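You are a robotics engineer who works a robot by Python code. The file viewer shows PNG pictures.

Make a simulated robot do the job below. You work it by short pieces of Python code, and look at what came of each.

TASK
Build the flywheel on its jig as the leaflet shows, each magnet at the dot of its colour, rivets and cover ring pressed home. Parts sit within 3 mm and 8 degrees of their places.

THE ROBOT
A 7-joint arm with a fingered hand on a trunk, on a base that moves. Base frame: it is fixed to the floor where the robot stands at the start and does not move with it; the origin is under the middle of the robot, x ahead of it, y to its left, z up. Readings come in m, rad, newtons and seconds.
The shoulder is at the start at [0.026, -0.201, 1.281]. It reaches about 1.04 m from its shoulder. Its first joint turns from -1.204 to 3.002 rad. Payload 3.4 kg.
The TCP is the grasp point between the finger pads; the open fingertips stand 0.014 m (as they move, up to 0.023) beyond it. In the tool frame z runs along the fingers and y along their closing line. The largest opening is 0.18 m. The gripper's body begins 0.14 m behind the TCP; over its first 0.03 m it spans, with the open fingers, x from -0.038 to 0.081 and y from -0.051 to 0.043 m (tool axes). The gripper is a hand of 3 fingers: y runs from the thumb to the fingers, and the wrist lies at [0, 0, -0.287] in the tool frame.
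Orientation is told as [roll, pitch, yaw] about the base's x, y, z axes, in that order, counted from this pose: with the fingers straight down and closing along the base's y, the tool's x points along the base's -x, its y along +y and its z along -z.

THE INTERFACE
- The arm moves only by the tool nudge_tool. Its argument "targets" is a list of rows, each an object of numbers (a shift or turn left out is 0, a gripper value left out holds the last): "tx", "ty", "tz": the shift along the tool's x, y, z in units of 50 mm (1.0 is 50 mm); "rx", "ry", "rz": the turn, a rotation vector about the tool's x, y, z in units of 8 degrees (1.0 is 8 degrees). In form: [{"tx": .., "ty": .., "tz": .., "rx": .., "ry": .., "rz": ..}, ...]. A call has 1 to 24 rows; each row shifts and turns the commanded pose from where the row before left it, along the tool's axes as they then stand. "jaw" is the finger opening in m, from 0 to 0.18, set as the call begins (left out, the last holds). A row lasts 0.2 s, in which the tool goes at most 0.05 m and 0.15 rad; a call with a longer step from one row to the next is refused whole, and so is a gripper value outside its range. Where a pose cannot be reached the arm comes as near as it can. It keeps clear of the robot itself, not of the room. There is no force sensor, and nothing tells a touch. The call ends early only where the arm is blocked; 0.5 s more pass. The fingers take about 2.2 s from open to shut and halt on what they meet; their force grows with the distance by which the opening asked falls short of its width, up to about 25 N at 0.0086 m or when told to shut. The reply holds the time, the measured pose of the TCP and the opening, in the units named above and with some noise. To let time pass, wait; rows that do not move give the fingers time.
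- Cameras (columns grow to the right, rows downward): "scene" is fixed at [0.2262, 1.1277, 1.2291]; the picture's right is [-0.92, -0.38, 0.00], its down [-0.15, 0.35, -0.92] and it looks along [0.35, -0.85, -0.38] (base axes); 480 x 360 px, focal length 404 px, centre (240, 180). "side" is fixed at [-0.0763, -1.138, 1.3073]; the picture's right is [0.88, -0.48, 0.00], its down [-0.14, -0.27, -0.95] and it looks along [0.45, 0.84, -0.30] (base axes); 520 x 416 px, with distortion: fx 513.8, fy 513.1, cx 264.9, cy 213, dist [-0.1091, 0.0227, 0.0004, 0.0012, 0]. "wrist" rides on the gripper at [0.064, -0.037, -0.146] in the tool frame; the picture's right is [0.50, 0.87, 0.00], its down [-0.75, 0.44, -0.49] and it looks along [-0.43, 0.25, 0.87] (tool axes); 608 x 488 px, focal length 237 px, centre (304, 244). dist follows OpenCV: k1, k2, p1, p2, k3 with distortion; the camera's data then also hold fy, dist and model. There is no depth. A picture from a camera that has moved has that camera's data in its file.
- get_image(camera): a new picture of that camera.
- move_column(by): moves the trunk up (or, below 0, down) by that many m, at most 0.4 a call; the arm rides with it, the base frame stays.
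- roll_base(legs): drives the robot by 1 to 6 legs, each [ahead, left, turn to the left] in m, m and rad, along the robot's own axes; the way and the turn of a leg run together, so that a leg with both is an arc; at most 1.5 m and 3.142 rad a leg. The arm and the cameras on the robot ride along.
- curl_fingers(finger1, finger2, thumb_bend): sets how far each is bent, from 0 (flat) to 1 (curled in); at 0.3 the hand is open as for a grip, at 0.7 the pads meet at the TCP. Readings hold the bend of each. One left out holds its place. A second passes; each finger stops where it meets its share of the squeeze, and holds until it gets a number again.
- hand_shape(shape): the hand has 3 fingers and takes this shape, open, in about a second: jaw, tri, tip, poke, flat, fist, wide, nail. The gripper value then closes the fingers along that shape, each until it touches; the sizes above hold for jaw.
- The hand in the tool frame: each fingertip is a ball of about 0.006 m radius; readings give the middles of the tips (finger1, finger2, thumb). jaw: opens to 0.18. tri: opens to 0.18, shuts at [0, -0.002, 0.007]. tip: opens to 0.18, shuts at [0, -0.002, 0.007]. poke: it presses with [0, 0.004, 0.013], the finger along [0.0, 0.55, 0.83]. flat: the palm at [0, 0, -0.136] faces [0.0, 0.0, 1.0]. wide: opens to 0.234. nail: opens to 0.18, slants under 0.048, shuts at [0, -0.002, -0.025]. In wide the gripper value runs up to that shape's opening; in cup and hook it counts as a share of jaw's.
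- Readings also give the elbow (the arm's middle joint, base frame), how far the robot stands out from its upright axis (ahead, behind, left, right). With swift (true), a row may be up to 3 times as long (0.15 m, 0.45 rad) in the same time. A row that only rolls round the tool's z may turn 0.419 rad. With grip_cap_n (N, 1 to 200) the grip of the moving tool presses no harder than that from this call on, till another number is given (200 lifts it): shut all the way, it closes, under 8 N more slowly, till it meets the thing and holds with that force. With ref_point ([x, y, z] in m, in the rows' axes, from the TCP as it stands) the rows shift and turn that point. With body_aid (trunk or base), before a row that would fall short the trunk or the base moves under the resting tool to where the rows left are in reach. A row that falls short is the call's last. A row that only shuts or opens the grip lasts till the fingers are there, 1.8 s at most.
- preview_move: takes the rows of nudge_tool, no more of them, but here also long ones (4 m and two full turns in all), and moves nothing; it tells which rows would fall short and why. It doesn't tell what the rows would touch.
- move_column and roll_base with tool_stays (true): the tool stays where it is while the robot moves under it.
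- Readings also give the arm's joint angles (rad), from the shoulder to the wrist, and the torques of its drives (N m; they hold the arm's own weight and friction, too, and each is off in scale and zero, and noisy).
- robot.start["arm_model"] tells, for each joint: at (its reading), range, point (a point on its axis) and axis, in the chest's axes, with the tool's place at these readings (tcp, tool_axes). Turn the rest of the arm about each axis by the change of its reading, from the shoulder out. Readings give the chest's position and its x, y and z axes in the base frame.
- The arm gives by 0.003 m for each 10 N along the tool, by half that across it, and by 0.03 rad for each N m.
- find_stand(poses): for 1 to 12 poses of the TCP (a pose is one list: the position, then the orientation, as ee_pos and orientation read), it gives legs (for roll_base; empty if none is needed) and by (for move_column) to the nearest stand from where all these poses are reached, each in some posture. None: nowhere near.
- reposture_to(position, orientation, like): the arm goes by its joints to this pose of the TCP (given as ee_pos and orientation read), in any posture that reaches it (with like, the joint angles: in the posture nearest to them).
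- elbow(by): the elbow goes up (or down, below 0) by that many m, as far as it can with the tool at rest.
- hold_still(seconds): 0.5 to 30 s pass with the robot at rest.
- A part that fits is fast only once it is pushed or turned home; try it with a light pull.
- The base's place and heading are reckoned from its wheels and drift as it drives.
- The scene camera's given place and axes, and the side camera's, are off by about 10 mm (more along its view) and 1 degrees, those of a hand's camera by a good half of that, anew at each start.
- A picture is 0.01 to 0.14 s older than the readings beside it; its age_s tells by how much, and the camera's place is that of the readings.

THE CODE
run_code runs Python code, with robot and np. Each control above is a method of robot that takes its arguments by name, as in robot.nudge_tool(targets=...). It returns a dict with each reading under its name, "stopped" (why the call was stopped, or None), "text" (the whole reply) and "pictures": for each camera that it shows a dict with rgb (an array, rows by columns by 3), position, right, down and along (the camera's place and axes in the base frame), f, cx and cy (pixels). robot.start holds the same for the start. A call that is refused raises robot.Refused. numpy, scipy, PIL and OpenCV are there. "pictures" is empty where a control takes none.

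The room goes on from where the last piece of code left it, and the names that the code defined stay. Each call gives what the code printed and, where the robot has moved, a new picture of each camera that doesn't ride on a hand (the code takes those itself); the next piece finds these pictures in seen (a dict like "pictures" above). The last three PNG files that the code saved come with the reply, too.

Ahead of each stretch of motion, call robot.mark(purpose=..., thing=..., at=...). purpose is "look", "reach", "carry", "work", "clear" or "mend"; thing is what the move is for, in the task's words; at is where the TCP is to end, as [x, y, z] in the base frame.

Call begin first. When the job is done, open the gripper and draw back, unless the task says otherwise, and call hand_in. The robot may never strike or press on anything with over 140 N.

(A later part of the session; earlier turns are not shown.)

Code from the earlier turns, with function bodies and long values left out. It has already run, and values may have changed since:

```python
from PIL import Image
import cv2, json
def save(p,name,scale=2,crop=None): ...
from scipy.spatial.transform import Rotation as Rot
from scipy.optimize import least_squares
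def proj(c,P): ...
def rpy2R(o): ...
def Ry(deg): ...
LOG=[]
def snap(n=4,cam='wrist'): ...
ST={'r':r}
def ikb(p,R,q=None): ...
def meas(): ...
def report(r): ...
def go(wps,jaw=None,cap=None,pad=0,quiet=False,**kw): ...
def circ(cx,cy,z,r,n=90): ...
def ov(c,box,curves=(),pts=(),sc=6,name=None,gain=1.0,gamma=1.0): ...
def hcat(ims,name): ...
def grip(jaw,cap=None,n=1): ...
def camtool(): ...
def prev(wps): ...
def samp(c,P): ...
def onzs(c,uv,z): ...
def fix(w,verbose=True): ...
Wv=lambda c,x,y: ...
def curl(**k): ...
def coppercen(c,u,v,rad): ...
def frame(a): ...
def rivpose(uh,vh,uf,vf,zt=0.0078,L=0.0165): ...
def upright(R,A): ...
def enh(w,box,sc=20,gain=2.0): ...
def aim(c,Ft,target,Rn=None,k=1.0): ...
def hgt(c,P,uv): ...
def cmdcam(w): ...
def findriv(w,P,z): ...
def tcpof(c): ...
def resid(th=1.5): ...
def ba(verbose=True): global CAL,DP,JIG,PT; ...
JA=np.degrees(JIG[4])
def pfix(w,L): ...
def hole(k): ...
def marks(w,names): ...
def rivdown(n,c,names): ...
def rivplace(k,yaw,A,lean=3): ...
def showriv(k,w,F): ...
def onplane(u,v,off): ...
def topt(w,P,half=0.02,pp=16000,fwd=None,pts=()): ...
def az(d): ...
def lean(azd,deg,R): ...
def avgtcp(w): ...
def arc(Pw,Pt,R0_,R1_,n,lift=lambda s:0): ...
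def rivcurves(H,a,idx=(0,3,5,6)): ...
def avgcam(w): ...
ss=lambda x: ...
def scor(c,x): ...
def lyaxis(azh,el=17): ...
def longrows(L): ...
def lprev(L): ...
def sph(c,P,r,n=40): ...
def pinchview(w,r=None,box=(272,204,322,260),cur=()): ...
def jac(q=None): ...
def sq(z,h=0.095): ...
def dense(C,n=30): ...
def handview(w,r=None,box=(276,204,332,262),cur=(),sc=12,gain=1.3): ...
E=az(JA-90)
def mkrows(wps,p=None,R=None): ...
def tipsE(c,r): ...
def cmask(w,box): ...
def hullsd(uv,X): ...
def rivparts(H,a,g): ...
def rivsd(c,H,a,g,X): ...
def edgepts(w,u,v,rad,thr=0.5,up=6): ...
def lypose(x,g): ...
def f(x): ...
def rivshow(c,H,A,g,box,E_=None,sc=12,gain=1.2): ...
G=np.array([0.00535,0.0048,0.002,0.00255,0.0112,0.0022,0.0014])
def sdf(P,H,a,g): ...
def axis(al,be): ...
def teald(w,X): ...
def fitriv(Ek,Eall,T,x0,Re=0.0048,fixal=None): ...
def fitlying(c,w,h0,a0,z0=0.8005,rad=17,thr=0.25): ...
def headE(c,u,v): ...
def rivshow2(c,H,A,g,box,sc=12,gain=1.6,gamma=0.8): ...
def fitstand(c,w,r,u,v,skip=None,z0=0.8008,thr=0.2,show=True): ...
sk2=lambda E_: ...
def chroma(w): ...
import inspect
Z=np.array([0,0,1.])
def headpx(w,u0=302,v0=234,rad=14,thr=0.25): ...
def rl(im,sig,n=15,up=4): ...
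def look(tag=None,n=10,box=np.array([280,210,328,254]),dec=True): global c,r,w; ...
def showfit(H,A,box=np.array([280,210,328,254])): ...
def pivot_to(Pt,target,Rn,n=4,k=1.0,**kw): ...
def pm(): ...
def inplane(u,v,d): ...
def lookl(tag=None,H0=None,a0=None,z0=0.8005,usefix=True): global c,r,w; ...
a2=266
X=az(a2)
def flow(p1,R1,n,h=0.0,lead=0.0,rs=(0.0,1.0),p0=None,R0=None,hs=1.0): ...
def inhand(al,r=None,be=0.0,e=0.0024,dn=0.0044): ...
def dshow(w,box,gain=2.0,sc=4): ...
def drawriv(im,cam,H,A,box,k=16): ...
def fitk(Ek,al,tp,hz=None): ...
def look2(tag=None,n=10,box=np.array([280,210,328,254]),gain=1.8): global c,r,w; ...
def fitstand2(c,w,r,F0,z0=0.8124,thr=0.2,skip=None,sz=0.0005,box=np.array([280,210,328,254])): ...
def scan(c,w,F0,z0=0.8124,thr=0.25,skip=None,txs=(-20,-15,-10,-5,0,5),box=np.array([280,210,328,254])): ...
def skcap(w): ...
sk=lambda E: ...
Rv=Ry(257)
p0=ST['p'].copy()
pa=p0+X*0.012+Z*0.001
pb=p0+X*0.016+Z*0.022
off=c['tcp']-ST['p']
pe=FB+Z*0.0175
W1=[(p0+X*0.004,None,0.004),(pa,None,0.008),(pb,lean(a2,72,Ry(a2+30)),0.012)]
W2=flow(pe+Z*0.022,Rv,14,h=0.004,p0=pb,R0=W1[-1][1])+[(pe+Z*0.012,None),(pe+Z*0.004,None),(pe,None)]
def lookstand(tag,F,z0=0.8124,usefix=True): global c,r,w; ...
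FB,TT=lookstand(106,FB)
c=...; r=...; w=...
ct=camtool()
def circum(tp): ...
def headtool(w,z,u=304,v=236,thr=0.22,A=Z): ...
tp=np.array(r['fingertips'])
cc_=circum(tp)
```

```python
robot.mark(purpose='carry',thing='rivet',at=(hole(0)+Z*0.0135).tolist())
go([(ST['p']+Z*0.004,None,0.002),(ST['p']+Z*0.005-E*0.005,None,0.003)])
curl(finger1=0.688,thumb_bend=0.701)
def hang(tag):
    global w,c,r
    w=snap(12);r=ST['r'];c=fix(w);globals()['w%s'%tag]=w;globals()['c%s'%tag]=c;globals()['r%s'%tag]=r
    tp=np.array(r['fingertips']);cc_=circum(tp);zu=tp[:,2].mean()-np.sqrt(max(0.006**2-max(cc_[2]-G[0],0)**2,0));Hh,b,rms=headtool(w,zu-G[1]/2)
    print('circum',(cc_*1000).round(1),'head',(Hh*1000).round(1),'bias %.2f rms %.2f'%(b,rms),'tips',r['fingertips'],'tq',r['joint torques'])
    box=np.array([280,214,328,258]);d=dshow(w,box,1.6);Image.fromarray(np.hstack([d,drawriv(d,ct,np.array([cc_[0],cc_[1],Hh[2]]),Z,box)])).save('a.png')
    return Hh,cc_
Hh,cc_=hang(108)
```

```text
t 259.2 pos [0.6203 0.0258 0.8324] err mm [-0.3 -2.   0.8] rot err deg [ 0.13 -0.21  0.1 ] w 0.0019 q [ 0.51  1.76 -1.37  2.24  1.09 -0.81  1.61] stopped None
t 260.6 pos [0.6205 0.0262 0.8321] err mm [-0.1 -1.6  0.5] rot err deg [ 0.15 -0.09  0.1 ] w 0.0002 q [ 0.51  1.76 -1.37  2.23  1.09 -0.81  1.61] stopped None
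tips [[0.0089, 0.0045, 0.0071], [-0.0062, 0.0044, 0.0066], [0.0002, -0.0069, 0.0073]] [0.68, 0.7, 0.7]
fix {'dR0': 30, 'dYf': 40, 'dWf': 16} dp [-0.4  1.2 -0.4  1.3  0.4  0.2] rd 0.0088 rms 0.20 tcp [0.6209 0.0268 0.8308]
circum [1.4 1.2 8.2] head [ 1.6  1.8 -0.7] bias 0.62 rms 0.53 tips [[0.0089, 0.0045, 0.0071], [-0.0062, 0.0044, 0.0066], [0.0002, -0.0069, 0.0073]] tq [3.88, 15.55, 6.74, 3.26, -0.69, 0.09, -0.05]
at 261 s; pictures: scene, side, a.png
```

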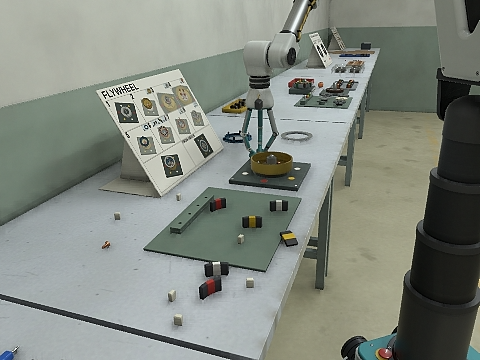

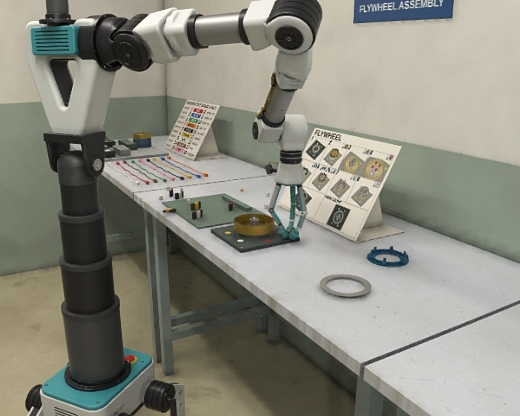

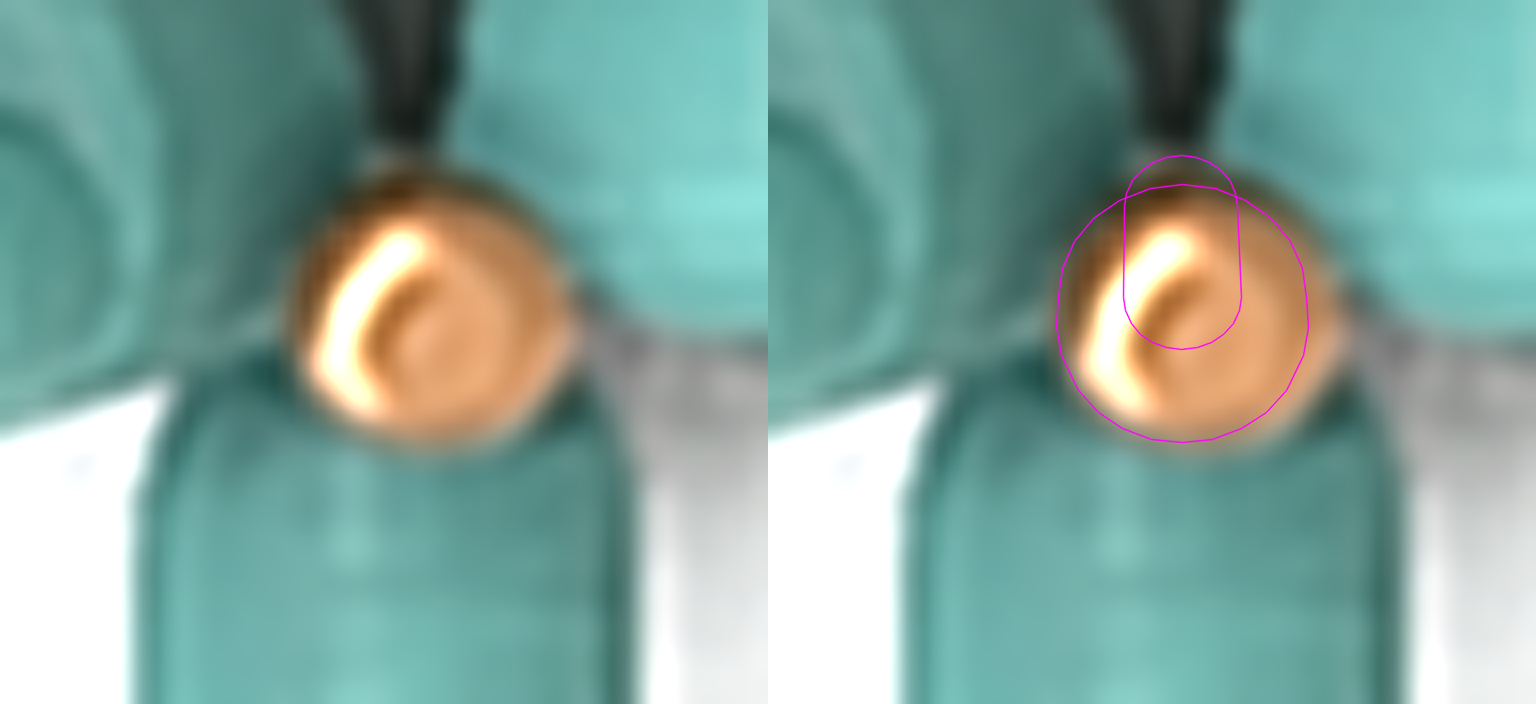

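```python
Ft=np.array([0.0015,0.0014,0.0132])
Rh=Ry(137.2);h0=hole(0);print(h0)
pe=h0+Z*0.027+az(47)*0.001-Rh@Ft
W=flow(pe,Rh,18,h=0.034,lead=0.15,rs=(0.12,0.97),hs=0.75);print(np.array([w_[0] for w_ in W]).round(3).tolist());print(prev(W)[:100])
go(W)
Hh,cc_=hang(109)
def rel(k=0):
    F=c['tcp']+c['Rt']@np.array([(Hh[0]+cc_[0])/2,(Hh[1]+cc_[1])/2,Hh[2]+0.0136]);a=JA+45+90*k;B_=np.array([az(a),az(a+90),Z]);TT=np.array([c['tcp']+c['Rt']@t for t in np.array(r['fingertips'])])
    print('foot rel hole (out,tang,up)',((F-hole(k))@B_.T*1000).round(1),'ball R',(np.linalg.norm(TT[:,:2]-JIG[:2],axis=1)*1000).round(1),'ball h',((TT[:,2]-0.8325)*1000).round(1));return F
F=rel()
ov(c,(200,130,410,330),[circ(hole(k),0.0029) for k in range(4)]+[circ(np.r_[JIG[:2],0.856],0.0135),circ(np.r_[JIG[:2],0.8325],0.029),circ(np.r_[JIG[:2],0.854],0.0545)],sc=5,name='w.png',gain=1.3);
```

```text
[0.5708 0.1282 0.8325]
[[0.621, 0.028, 0.844], [0.621, 0.028, 0.852], [0.621, 0.028, 0.859], [0.62, 0.03, 0.866], [0.618, 0.034, 0.871], [0.615, 0.04, 0.876], [0.611, 0.048, 0.879], [0.607, 0.056, 0.882], [0.602, 0.066, 0.885], [0.598, 0.076, 0.886], [0.593, 0.086, 0.887], [0.588, 0.096, 0.887], [0.584, 0.105, 0.886], [0.58, 0.113, 0.885], [0.576, 0.121, 0.883], [0.574, 0.126, 0.88], [0.572, 0.13, 0.877], [0.571, 0.131, 0.873]]
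would fall short: row 18, 19, 20, 21, 22, 23, 24 (row 18: joint 3, 7 at its end (1 is at the shoulde
t 267.9 pos [0.5888 0.0905 0.885 ] err mm [ 17.4 -40.4  12.3] rot err deg [ 0.12  0.27 36.86] w 0.0001 q [ 2.14  1.9  -2.58  2.44  1.1  -1.42  3.03] stopped None
fix {'dR0': 23, 'dYf': 48, 'dWf': 48, 'dR1': 33} dp [-0.1 -0.6  0.7  0.1 -0.4 -0.4] rd 0.0088 rms 0.18 tcp [0.5892 0.0911 0.8855]
circum [1.6 1.  8.5] head [ 2.8  2.8 -0.2] bias 2.17 rms 1.86 tips [[0.0088, 0.0056, 0.0078], [-0.0062, 0.0044, 0.0066], [-0.0002, -0.0073, 0.0075]] tq [2.46, -7.97, 7.73, 5.47, -1.07, 0.07, -0.02]
foot rel hole (out,tang,up) [-15.  -41.5  39.5] ball R [49.9 36.7 36.5] ball h [45.1 46.4 45.5]
Traceback (most recent call last):
  File "code189", line 11, in <module>
    ov(c,(200,130,410,330),[circ(hole(k),0.0029) for k in range(4)]+[circ(np.r_[JIG[:2],0.856],0.0135),circ(np.r_[JIG[:2],0.8325],0.029),circ(np.r_[JIG[:2],0.854],0.0545)],sc=5,name='w.png',gain=1.3);
                            ~~~~^^^^^^^^^^^^^^^^
TypeError: circ() missing 2 required positional arguments: 'z' and 'r'
at 268 s; pictures: scene, side, a.png
```

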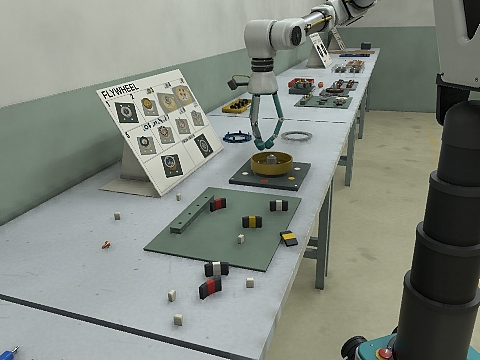

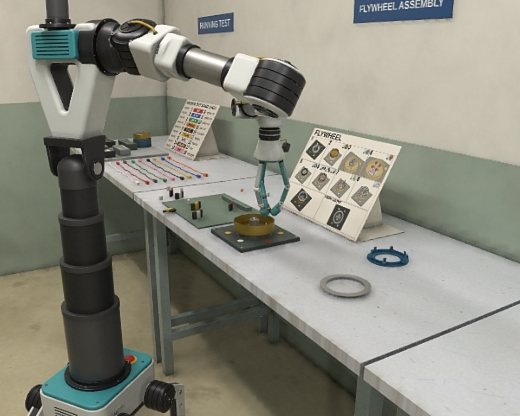

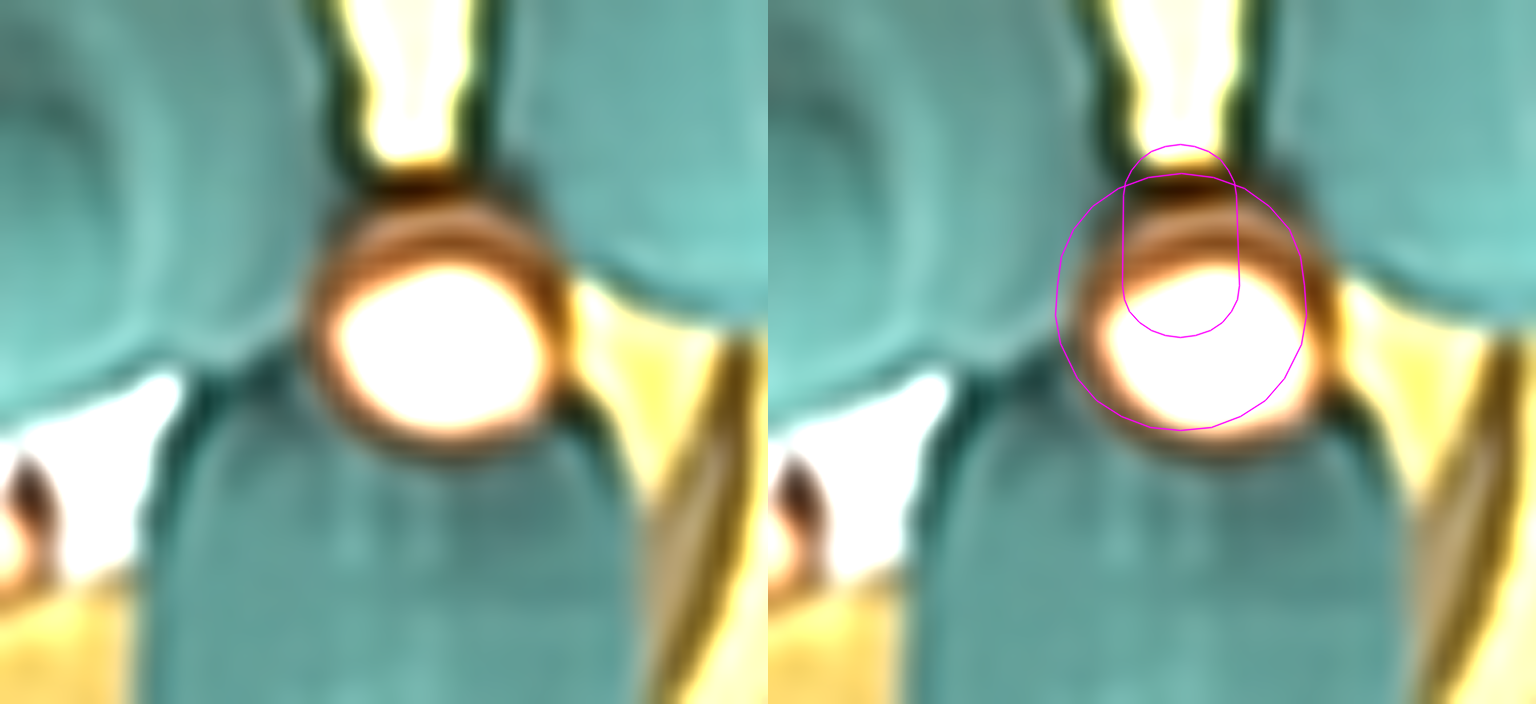

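```python
print(ST['r']['text'][:900])
def resync():
    p,R=meas();ST['p']=p.copy();ST['R']=R.copy()
resync();print(ST['p'],np.degrees(ST['r']['orientation']))
print(prev([(ST['p']+Z*0.0001,None)]), [ (ST['p']+ST['R']@t).round(4) for t in np.array(ST['r']['fingertips'])])
_go=go
def go(wps,jaw=None,cap=None,pad=0,quiet=False,check=True,**kw):
    if check:
        rows,_=mkrows(wps)
        if len(rows)<=24: t=robot.preview_move(targets=rows)['text']
        else:
            _,poses=mkrows(wps);idx=np.unique(np.linspace(0,len(poses)-1,24).round().astype(int));t=robot.preview_move(targets=longrows([poses[i] for i in idx]))['text']
        if not t.startswith('every row'): raise RuntimeError('NOT MOVED: '+t[:400])
    return _go(wps,jaw=jaw,cap=cap,pad=pad,quiet=quiet,**kw)
for k,yw in [(1,227.2),(0,257)]:
    L=[(hole(k)+Z*0.05,Ry(yw)),(hole(k)+Z*0.04,Ry(yw)),(hole(k)+Z*0.013,Ry(yw))];print(k,lprev(L))
for i in (28,32,47): print(LOG[i]['joint angles'],LOG[i]['elbow'],LOG[i]['chest position'])
print(ST['r']['elbow'],ST['r']['chest position'])
```

```text
clock: 267.9
ee_pos: [0.5888, 0.0905, 0.885]
orientation: [0.0, -0.005, 3.038]
gripper_width: 0.0001
shape: fingers
bend: [0.68, 0.7, 0.7]
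fingertips: [[0.0088, 0.0056, 0.0078], [-0.0062, 0.0044, 0.0066], [-0.0002, -0.0073, 0.0075]]
joint angles: [2.138, 1.902, -2.576, 2.435, 1.096, -1.415, 3.026]
joint torques: [2.46, -7.97, 7.73, 5.47, -1.07, 0.07, -0.02]
elbow: [0.4151, -0.2241, 1.2457]
out of reach, approached as far as the arm can: row 1 (row 1: joint 3, 7 at its end (1 is at the shoulder); short by 0.003 m and 0.035 rad)
joints allow a turn about the tool's z of: [0.0, -6.109]
trunk travel left (down, up): [-0.432, 0.11]
robot x, y, heading: [0.0959, 0.2474, 0.695]
stands out: [0.375, 0.271, 0.258, 0.661]
chest position: [0.1022, 0.2465, 1.3282]
chest axes: [[0.7694, 0.6388, -0.0075], [-0.6387, 0.7694, 0.0059], [0.0095, 0.0002, 1.0]]
[0.5888 0.0905 0.885 ] [  0.      -0.2865 174.0646]
every row is in reach
fingertips at the last pose, as now bent (base frame): [[0.596, 0.085, 0.878], [0.581, 0.088, 0.879], [0.588, 0.098, 0.878]] [array([0.5969, 0.084 , 0.8772]), array([0.5821, 0.0868, 0.8784]), array([0.5893, 0.0978, 0.8775])]
1 would fall short: row 1 (row 1: joint 3, 4 at its end (1 is at the shoulder); short by 0.018 m and 0.279 rad; another posture of the arm reaches the last pose; with body_aid the robot looks for a place from which the rows are in reach)

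0 every row is in reach

[0.602, 1.833, -1.22, 2.108, -1.504, 0.911, 2.203] [0.4656, -0.1976, 1.3427] [0.1062, 0.2484, 1.2793]
[0.6, 1.876, -1.286, 2.114, -1.463, 0.777, 2.119] [0.4529, -0.2029, 1.3568] [0.1062, 0.2482, 1.2793]
[0.731, 1.775, -1.253, 2.176, -1.803, 1.019, -0.154] [0.4708, -0.1993, 1.3257] [0.1058, 0.2478, 1.2784]
[0.4151, -0.2241, 1.2457] [0.1022, 0.2465, 1.3282]
at 268 s; pictures: scene, side
```

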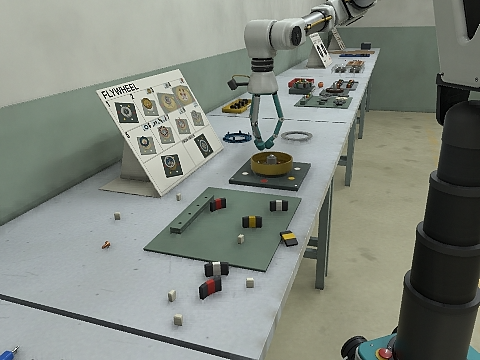

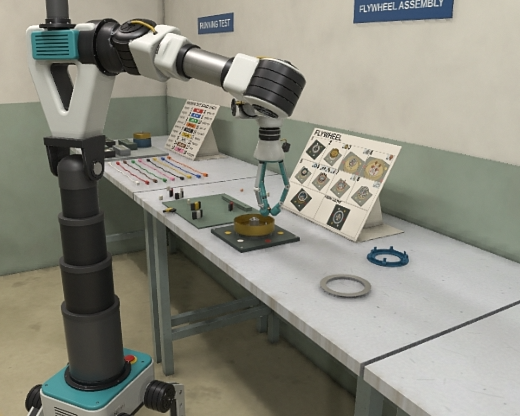

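```python
import re,ast
def pvtips(rows):
    t=robot.preview_move(targets=rows)['text'];return np.array(ast.literal_eval(re.search(r'base frame\): (\[\[.*?\]\])',t).group(1)))
def resync2():
    """commanded pose from previews (moves nothing)"""
    p0,R0=meas();tp=np.array(ST['r']['fingertips']);rng=np.random.default_rng(0);D=[];O=[]
    for i in range(14):
        d=rng.normal(size=3);d*=0.6/np.linalg.norm(d) if i>3 else 0.004
        O.append(pvtips([dict(tx=d[0]/0.05,ty=d[1]/0.05,tz=d[2]/0.05)]));D.append(d)
    def f(x):
        R_=Rot.from_rotvec(x[3:]).as_matrix()@R0;return np.concatenate([(p0+x[:3]+(tp+d)@R_.T-o).ravel() for d,o in zip(D,O)])
    s=least_squares(f,np.zeros(6),x_scale=0.001);print('cmd-meas',(s.x[:3]*1000).round(2),np.degrees(s.x[3:]).round(2),'rms',np.sqrt(np.mean(s.fun**2)).round(5))
    ST['p']=p0+s.x[:3];ST['R']=Rot.from_rotvec(s.x[3:]).as_matrix()@R0
resync2()
Rh=Ry(227.2);Ft=np.array([0.0018,0.0015,0.0132]);pe=hole(1)+Z*0.027+az(137)*0.001-Rh@Ft
W=flow(pe,Rh,10,h=0.008,lead=0.2,rs=(0,0.8));print(prev(W)[:300])
for q0 in ([0.7,1.8,-1.25,2.2,1.3,-1.0,2.0],[1.3,1.8,-1.8,2.3,1.3,-1.2,2.1]):
    print(ikb(pe,Rh,q0),ikb(hole(1)+Z*0.013,Rh,q0))
```

```text
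cmd-meas [-1.3   0.63  0.7 ] [ 0.26 -0.06 -0.19] rms 0.00037
would fall short: row 12 (row 12: joint 4 at its end (1 is at the shoulder); short by 0.011 m and 0.035 rad; another posture of the arm reaches the last pose; with body_aid the robot looks for a place from which the rows are in reach)
fingertips at the last pose, as now bent (base frame): [[0.547, 0
(array([ 1.1708,  1.4676, -2.4049,  2.2663,  0.6472, -1.3733,  3.002 ]), np.float64(0.5949020542297672), np.float64(0.0)) (array([ 0.953 ,  1.4173, -2.2305,  2.2176,  0.5991, -1.3935,  3.002 ]), np.float64(0.5951703006174096), np.float64(0.0))
(array([ 1.4995,  1.4145, -2.5656,  2.3774,  0.5974, -1.447 ,  3.002 ]), np.float64(0.6433367486102505), np.float64(0.0)) (array([ 1.3979,  1.3945, -2.5656,  2.3347,  0.5533, -1.5395,  3.002 ]), np.float64(0.637451724084086), np.float64(0.0))
at 268 s; pictures: scene, side
```

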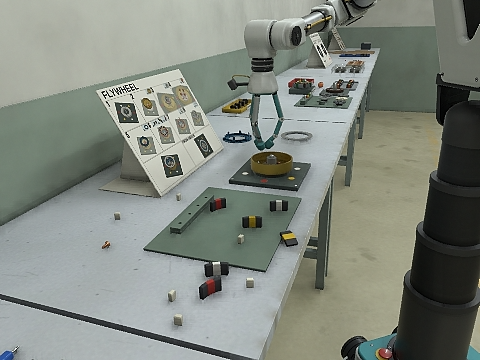

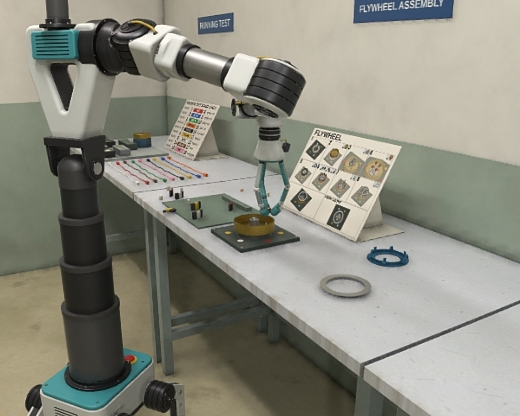

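```python
p0=ST['p'].copy();R0=ST['R'].copy()
yw0=np.degrees(np.arctan2(R0[1,1],R0[0,1]))-90;print(yw0)
rz=lambda R,d:R@Rot.from_rotvec([0,0,-np.radians(d)]).as_matrix()
d=497.2-yw0%360
Rh=Ry(137.2);pe=hole(0)+Z*0.027+az(47)*0.001-Rh@Ft
W=[(p0,rz(R0,d/2)),(p0,rz(R0,d))]
W2=flow(pe,Rh,6,h=0.004,p0=p0,R0=W[-1][1])
rows,_=mkrows(W+W2);print(len(rows),robot.preview_move(targets=rows[:24])['text'][:300])
robot.mark(purpose='mend',thing='rivet',at=pe.tolist())
go(W+W2)
print(ST['r']['elbow'],ST['r']['chest position'])
```

```text
-186.12734144305773
42 every row is in reach
fingertips at the last pose, as now bent (base frame): [[0.592, 0.096, 0.878], [0.577, 0.096, 0.879], [0.583, 0.107, 0.878]]
t 278.7 pos [0.5722 0.1264 0.8741] err mm [ 0.6 -0.2  1.4] rot err deg [  0.32   0.67 173.92] w 0.0001 q [-0.79  2.52 -0.48  2.15 -0.91  0.04 -3.02] stopped None
[0.5732, 0.0819, 1.5191] [0.1037, 0.2471, 1.3241]
at 279 s; pictures: scene, side
```

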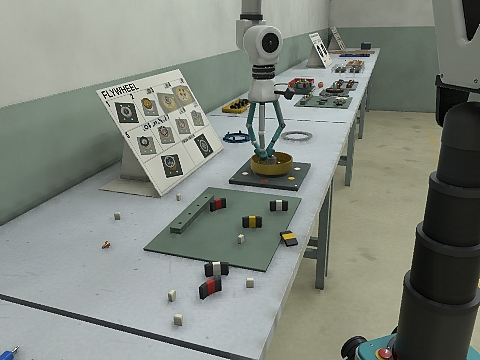

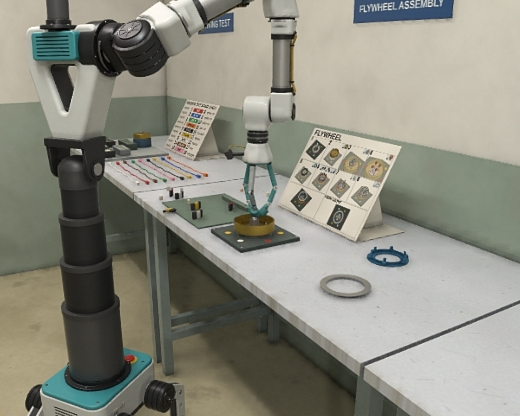

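```python
for e in LOG[-2:]: print(e['text']);print('--')
print(d,[np.round(np.degrees(np.arctan2(w_[1][1,1],w_[1][0,1]))-90,1) for w_ in W+W2])
print([ (round(x.get('rz',0)*8,1)) for x in rows])
w=snap(6);r=ST['r'];c=fix(w);save(w,'w.png',2)
```

```text
clock: 274.6
ee_pos: [0.583, 0.1015, 0.8869]
orientation: [-0.006, -0.006, -3.096]
gripper_width: 0.0001
shape: fingers
bend: [0.68, 0.7, 0.7]
fingertips: [[0.0088, 0.0056, 0.0078], [-0.0062, 0.0044, 0.0066], [-0.0005, -0.0064, 0.0083]]
joint angles: [-0.342, 2.065, -0.574, 2.447, 1.073, -0.616, -2.991]
joint torques: [7.65, 14.77, 4.85, 2.56, -0.61, 0.14, -0.07]
elbow: [0.5259, -0.1062, 1.4745]
joints allow a turn about the tool's z of: [6.109, -2.443]
trunk travel left (down, up): [-0.432, 0.11]
robot x, y, heading: [0.0959, 0.2475, 0.695]
stands out: [0.38, 0.271, 0.258, 0.641]
chest position: [0.103, 0.2467, 1.3271]
chest axes: [[0.7694, 0.6387, -0.0082], [-0.6387, 0.7694, 0.0055], [0.0098, 0.001, 1.0]]
--
clock: 278.7
ee_pos: [0.5722, 0.1264, 0.8741]
orientation: [-0.008, -0.003, -0.853]
gripper_width: 0.0001
shape: fingers
bend: [0.68, 0.7, 0.7]
fingertips: [[0.0088, 0.0056, 0.0078], [-0.0062, 0.0044, 0.0066], [-0.0005, -0.0064, 0.0083]]
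joint angles: [-0.792, 2.525, -0.482, 2.149, -0.908, 0.042, -3.019]
joint torques: [13.35, 8.48, 1.62, 1.06, -0.05, -0.01, -0.08]
elbow: [0.5732, 0.0819, 1.5191]
joints allow a turn about the tool's z of: [6.283, -0.349]
trunk travel left (down, up): [-0.432, 0.11]
robot x, y, heading: [0.0959, 0.2474, 0.695]
stands out: [0.36, 0.271, 0.258, 0.532]
chest position: [0.1037, 0.2471, 1.3241]
chest axes: [[0.7693, 0.6388, -0.0094], [-0.6388, 0.7694, 0.0052], [0.0105, 0.002, 0.9999]]
--
323.3273414430577 [np.float64(-24.5), np.float64(-222.8), np.float64(-209.9), np.float64(-177.7), np.float64(-135.9), np.float64(-94.0), np.float64(-61.8), np.float64(-48.9)]
[-18.0, -18.0, -18.0, -18.0, -18.0, -18.0, -18.0, -18.0, -18.0, -18.0, -18.0, -18.0, -18.0, -18.0, -18.0, -18.0, -18.0, -18.0, -6.4, -6.4, -8.0, -8.0, -8.0, -8.0, -7.0, -7.0, -7.0, -7.0, -7.0, -7.0, -7.0, -7.0, -7.0, -7.0, -7.0, -7.0, -8.0, -8.0, -8.0, -8.0, -6.4, -6.4]
fix {'dR1': 42, 'dYn': 48, 'dWn': 36} dp [-0.6  0.1 -0.4  0.4  0.7 -0.8] rd 0.0089 rms 0.14 tcp [0.573  0.1273 0.8729]
at 279 s; pictures: w.png
```

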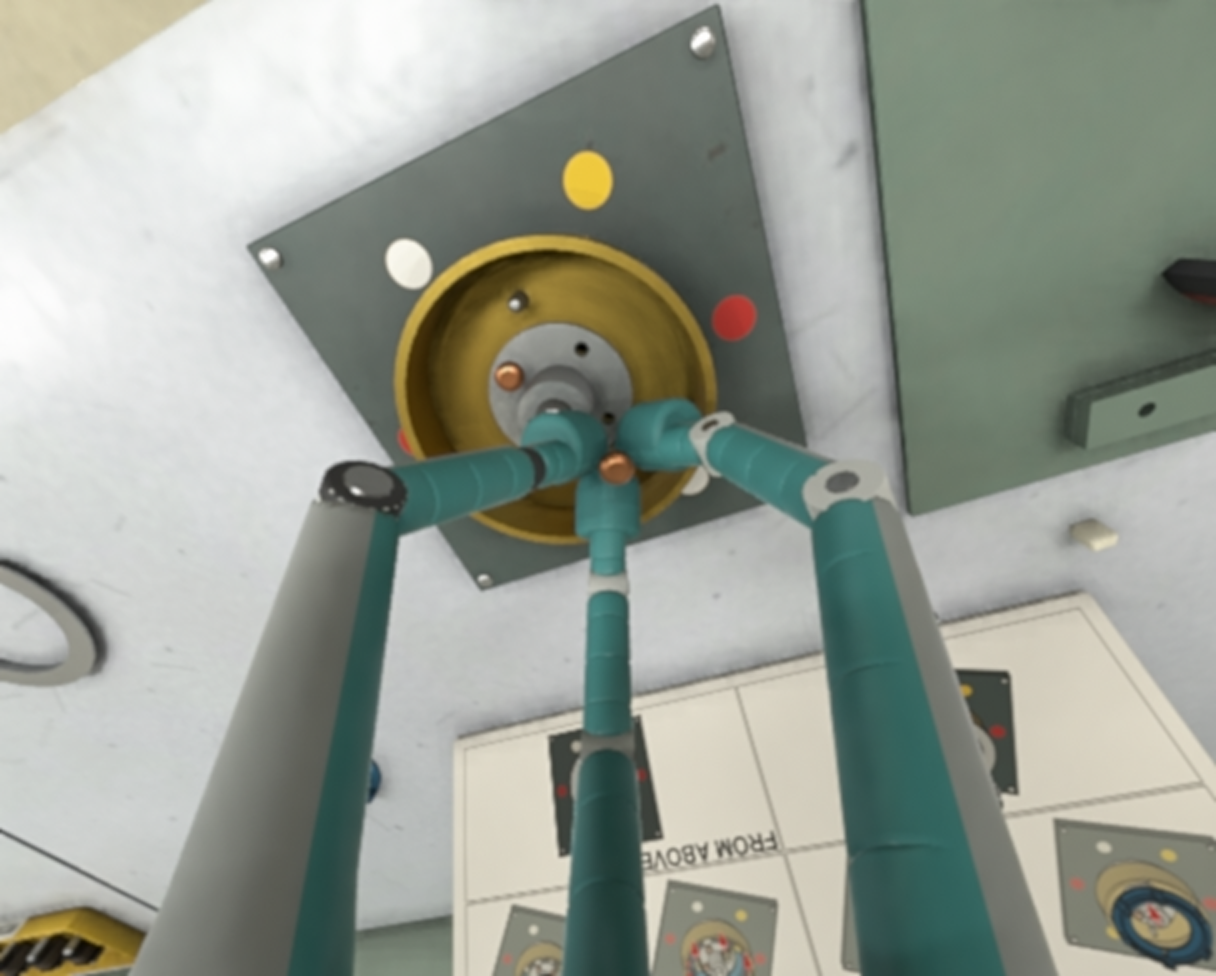

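```python
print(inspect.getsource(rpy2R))
R0=np.diag([-1.,1,-1])
# list the globals that my helpers rely on, so as not to overwrite them again
import dis,types
used=set()
for k,v in list(globals().items()):
    if isinstance(v,types.FunctionType):
        def walk(co):
            for ins in dis.get_instructions(co):
                if ins.opname=='LOAD_GLOBAL': used.add(ins.argval)
            for cst in co.co_consts:
                if isinstance(cst,types.CodeType): walk(cst)
        walk(v.__code__)
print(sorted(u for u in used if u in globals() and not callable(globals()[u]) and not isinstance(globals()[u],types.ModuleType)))
report(ST['r'])
Rh=Ry(137.2);pa=ST['p']+Z*0.006;pe=hole(0)+Z*0.027+az(47)*0.001-Rh@Ft
rzt=lambda R,dg:R@Rot.from_rotvec([0,0,-np.radians(dg)]).as_matrix()
yw=lambda R:(np.degrees(np.arctan2(R[1,1],R[0,1]))-90)%360
W=[(pa,None),(pa,rzt(ST['R'],137.2-yw(ST['R']))),(pe,Rh,0.003)];print(yw(ST['R']),len(mkrows(W)[0]),prev(W)[:60])
```

```text
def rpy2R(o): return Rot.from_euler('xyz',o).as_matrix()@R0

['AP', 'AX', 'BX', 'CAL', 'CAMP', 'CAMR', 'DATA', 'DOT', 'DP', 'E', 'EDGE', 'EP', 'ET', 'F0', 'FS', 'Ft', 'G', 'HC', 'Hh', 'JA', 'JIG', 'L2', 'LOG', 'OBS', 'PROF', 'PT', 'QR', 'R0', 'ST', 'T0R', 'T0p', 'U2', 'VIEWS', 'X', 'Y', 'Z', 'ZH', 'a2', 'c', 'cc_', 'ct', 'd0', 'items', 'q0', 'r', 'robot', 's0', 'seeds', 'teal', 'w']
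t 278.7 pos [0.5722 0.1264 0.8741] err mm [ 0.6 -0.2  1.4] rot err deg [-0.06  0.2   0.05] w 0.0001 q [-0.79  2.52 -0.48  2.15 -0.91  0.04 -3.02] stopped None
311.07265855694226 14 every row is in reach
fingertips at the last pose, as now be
at 279 s; pictures: scene, side
```

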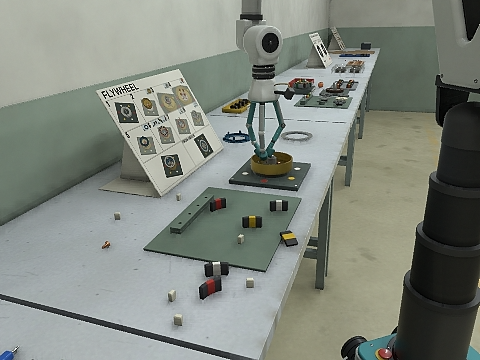

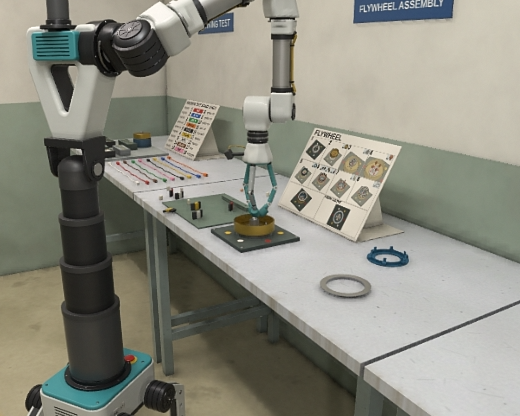

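```python
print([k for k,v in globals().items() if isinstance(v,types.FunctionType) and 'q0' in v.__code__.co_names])
q0=np.array(robot.start['arm_model']['at'],float)
robot.mark(purpose='carry',thing='rivet',at=pe.tolist())
go(W);print(ST['r']['elbow'],ST['r']['chest position'],ikb(ST['p'],ST['R']))
Hh,cc_=hang(110);F=rel(0)
def hubview(name='w.png',box=(220,130,390,300),sc=6):
    return ov(c,box,[circ(*hole(k),0.0029) for k in range(4)]+[circ(JIG[0],JIG[1],0.856,0.0135),circ(JIG[0],JIG[1],0.8325,0.029),circ(JIG[0],JIG[1],0.854,0.0545)],sc=sc,name=name,gain=1.3)
hubview();
```

```text
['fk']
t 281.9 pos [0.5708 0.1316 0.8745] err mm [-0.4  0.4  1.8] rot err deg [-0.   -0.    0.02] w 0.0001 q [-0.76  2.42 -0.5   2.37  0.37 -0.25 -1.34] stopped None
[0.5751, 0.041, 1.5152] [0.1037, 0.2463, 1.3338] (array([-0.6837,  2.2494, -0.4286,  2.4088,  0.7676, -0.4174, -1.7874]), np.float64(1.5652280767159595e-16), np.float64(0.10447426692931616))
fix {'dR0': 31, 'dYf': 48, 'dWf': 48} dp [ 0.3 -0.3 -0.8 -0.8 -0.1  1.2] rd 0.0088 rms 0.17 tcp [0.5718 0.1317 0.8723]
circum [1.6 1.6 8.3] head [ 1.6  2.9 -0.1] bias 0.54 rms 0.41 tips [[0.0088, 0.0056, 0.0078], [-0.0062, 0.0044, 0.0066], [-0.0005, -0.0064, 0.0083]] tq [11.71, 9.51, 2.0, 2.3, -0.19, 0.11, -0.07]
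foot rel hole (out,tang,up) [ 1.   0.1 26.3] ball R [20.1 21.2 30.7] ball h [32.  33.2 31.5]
at 282 s; pictures: scene, side, a.png, w.png
```

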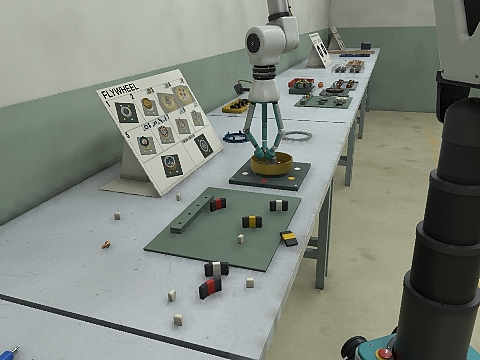

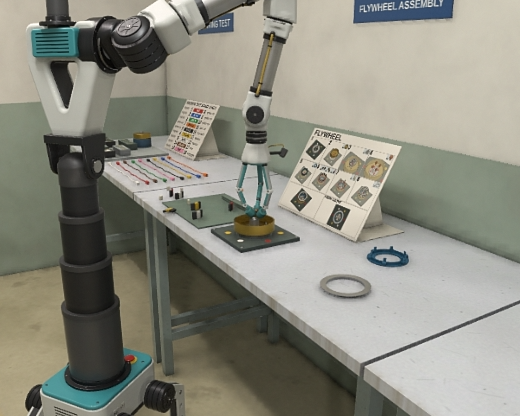

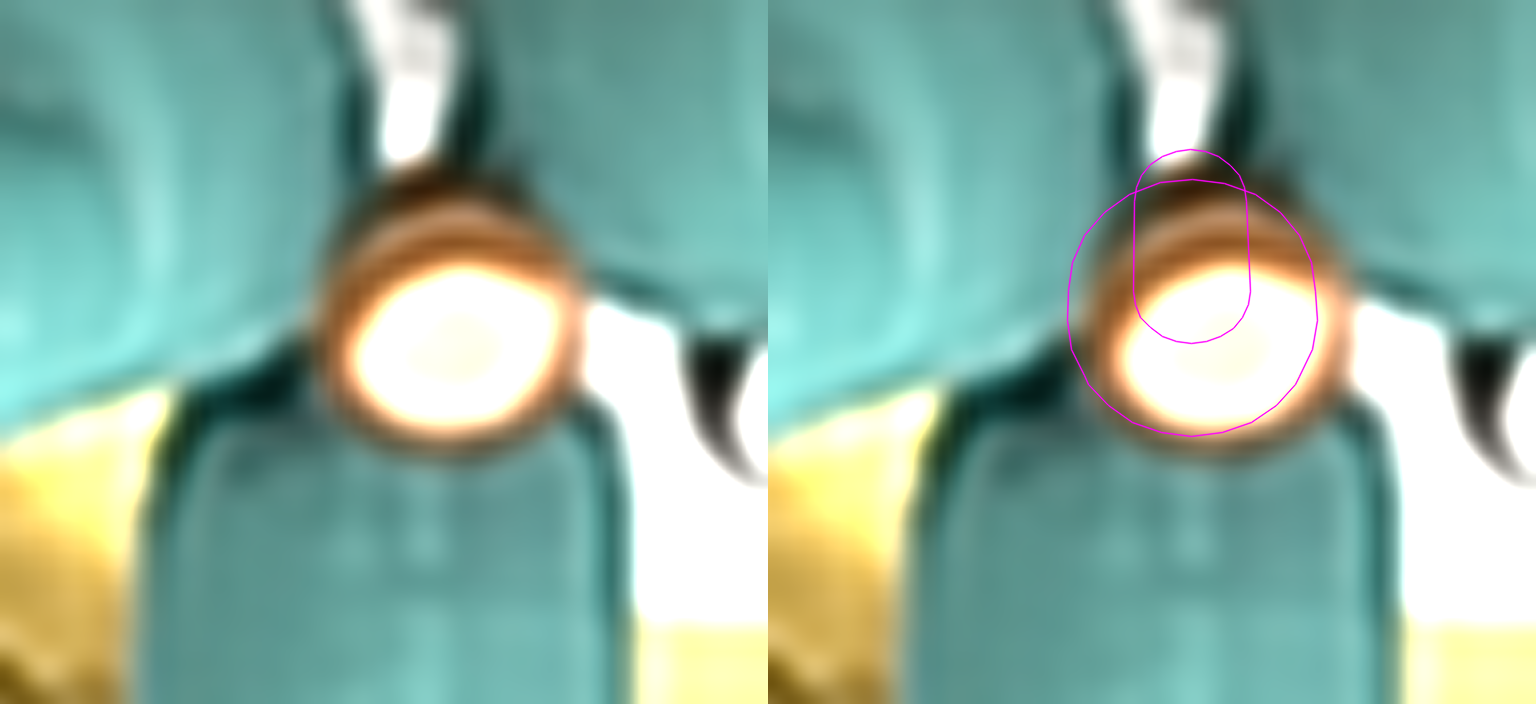

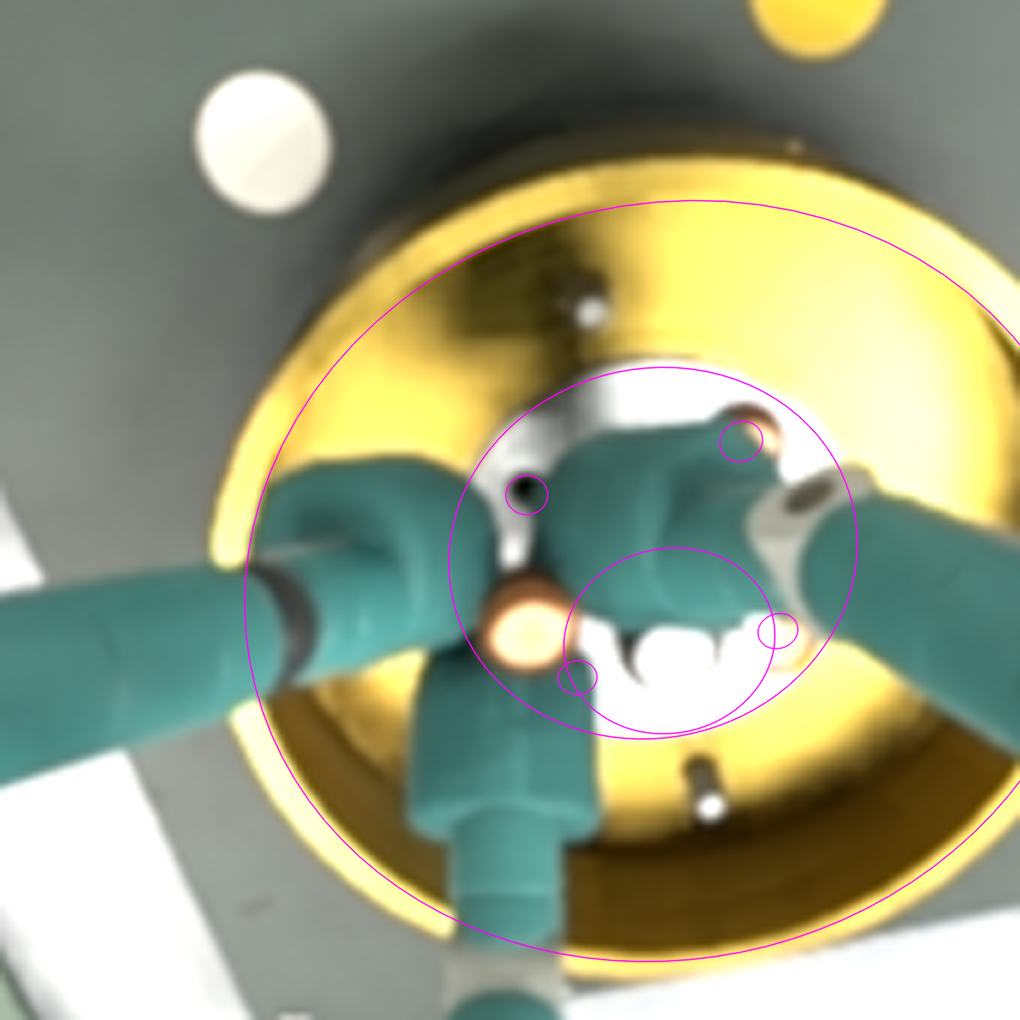

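```python
p0=ST['p'].copy()
go([(p0-Z*0.018,None,0.0045),(p0-Z*0.024,None,0.002)])
Hh,cc_=hang(111);F=rel(0);hubview();
```

```text
t 283.7 pos [0.5724 0.13   0.8487] err mm [ 1.2 -1.2  0. ] rot err deg [-0.   -0.    0.02] w 0.0001 q [-0.84  2.37 -0.45  2.33  0.35 -0.28 -1.34] stopped None
fix {'dR0': 30, 'dYf': 48, 'dWf': 48} dp [ 0.4  0.3  0.7 -0.2 -0.   0.6] rd 0.0088 rms 0.17 tcp [0.5728 0.1313 0.8484]
circum [1.6 1.6 8.3] head [ 1.6  3.4 -0.1] bias 0.81 rms 0.57 tips [[0.0088, 0.0056, 0.0078], [-0.0062, 0.0044, 0.0066], [-0.0005, -0.0064, 0.0083]] tq [11.82, 8.7, 2.56, 2.8, -0.42, -0.04, -0.02]
foot rel hole (out,tang,up) [ 1.1 -0.9  2.4] ball R [20.9 21.3 31.1] ball h [8.1 9.3 7.6]
at 284 s; pictures: scene, side, a.png, w.png
```

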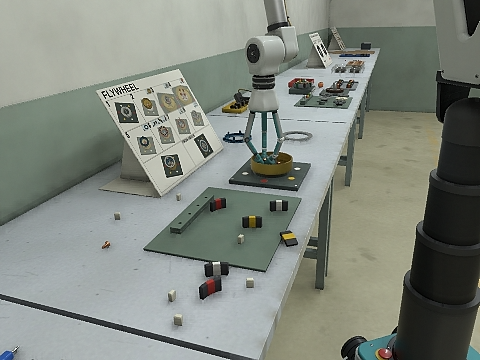

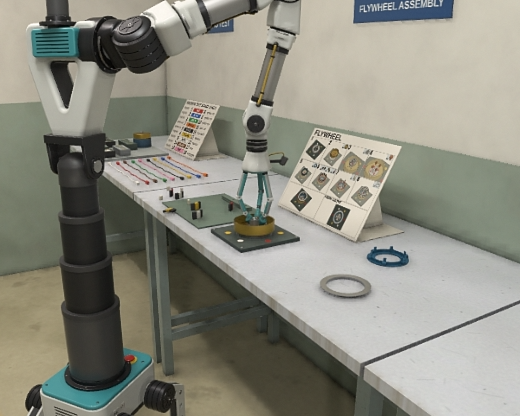

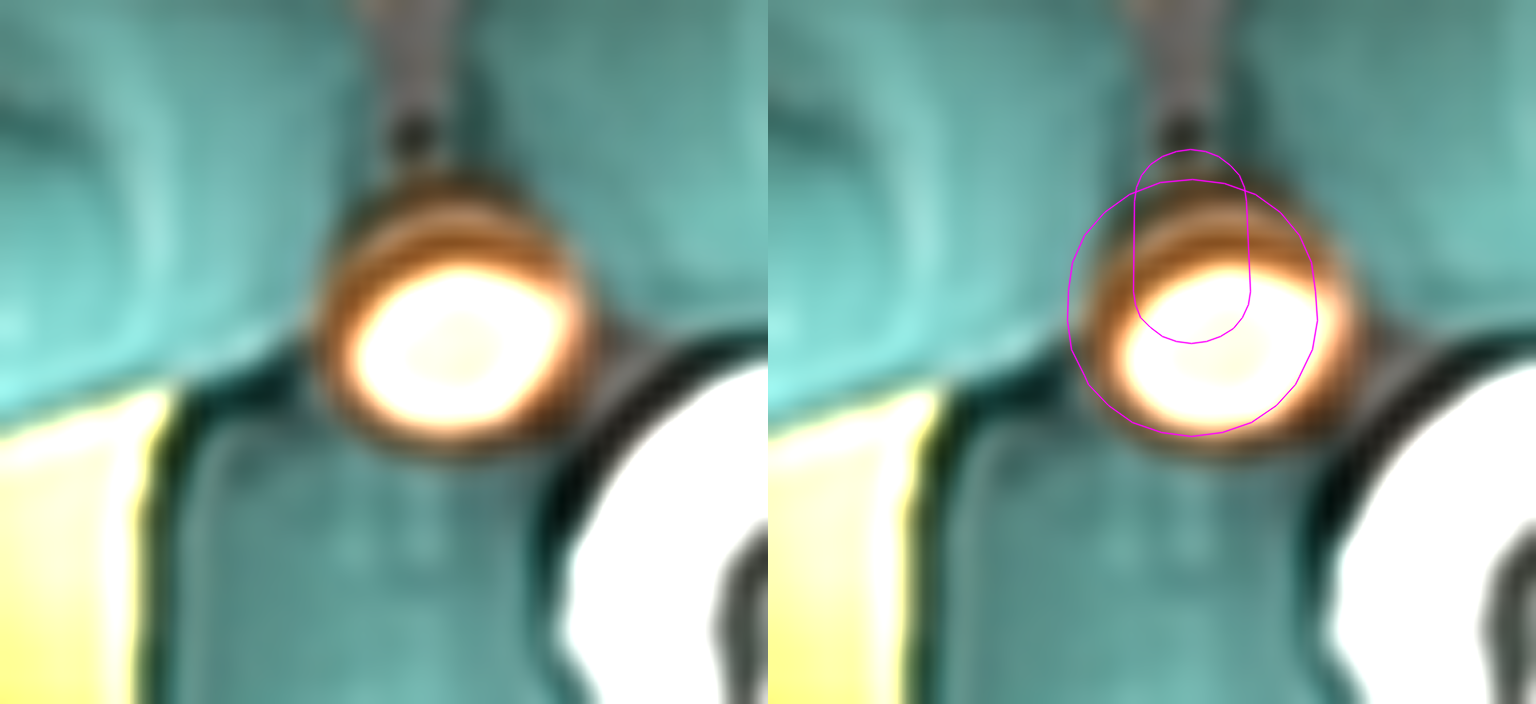

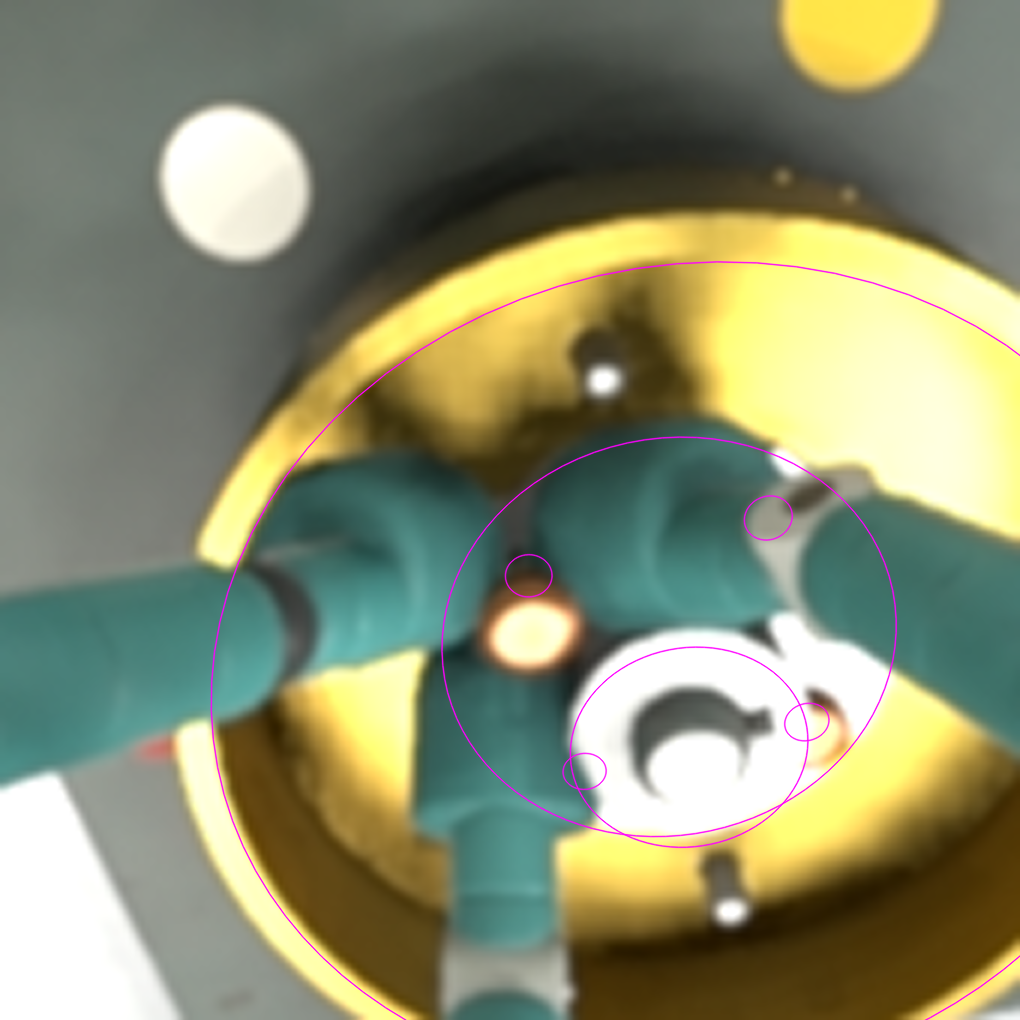

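```python
robot.mark(purpose='work',thing='rivet',at=(hole(0)+Z*0.0135).tolist())
curl(finger2=0.691,thumb_bend=0.698)
def headtool(w,z,u=305,v=235,thr=0.22,A=Z):
    Ep=edgepts(w,u,v,13,thr=thr);c0=np.median(Ep,0);rr=np.linalg.norm(Ep-c0,axis=1);Ep=Ep[rr<10.5]
    s=least_squares(lambda x:np.r_[(rivsd(ct,np.array([x[0],x[1],z]),A,G*np.array([1,1,1,1,0.4,1,1]),Ep)-x[2])/0.3,x[2]/0.4],[0.001,0.002,0],x_scale=[0.001,0.001,0.3],loss='cauchy')
    return np.array([s.x[0],s.x[1],z]),s.x[2],0.3*np.sqrt(np.mean(s.fun**2))
def hang(tag,k=0):
    global w,c,r
    w=snap(14);r=ST['r'];c=fix(w);globals()['w%s'%tag]=w;globals()['c%s'%tag]=c;globals()['r%s'%tag]=r
    tp=np.array(r['fingertips']);cc_=circum(tp);zu=tp[:,2].mean()-np.sqrt(max(0.006**2-max(cc_[2]-G[0],0)**2,0));Hh,b,rms=headtool(w,zu-G[1]/2)
    print('circum',(cc_*1000).round(1),'head',(Hh*1000).round(1),'px',proj(ct,Hh)[0].round(1),'bias %.2f rms %.2f'%(b,rms),'tips',r['fingertips'],'tq',r['joint torques'])
    box=np.array([282,210,330,254]);d=dshow(w,box,1.15);im=drawriv(d,ct,np.array([cc_[0],cc_[1],Hh[2]]),Z,box)
    cv2.polylines(im,[((proj(c,circ(*hole(k),0.0029))-box[:2])*16).astype(np.int32)],True,(255,255,0),1,cv2.LINE_AA)
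    Image.fromarray(np.hstack([d,im])).save('a.png')
    return Hh,cc_
Hh,cc_=hang(112);F=rel(0)
```

```text
t 284.6 pos [0.5722 0.13   0.8487] err mm [ 1.  -1.2  0. ] rot err deg [-0.   -0.    0.02] w 0.0021 q [-0.84  2.37 -0.45  2.33  0.35 -0.28 -1.34] stopped None
tips [[0.0095, 0.0053, 0.007], [-0.0062, 0.0044, 0.0066], [-0.0002, -0.0084, 0.0066]] [0.68, 0.7, 0.68]
fix {'dR0': 30, 'dYf': 48, 'dWf': 48} dp [ 0.4  0.3  0.5 -0.3 -0.   0.7] rd 0.0088 rms 0.17 tcp [0.5726 0.1313 0.8483]
circum [1.9 0.4 9. ] head [ 0.4  1.1 -0.4] px [305. 235.] bias -0.11 rms 1.68 tips [[0.0095, 0.0053, 0.007], [-0.0062, 0.0044, 0.0066], [-0.0002, -0.0084, 0.0066]] tq [12.36, 8.91, 2.13, 2.65, -0.27, 0.02, -0.08]
foot rel hole (out,tang,up) [ 2.7 -0.3  2.6] ball R [21.2 21.1 32.9] ball h [8.9 9.2 9.2]
at 285 s; pictures: scene, side, a.png
```

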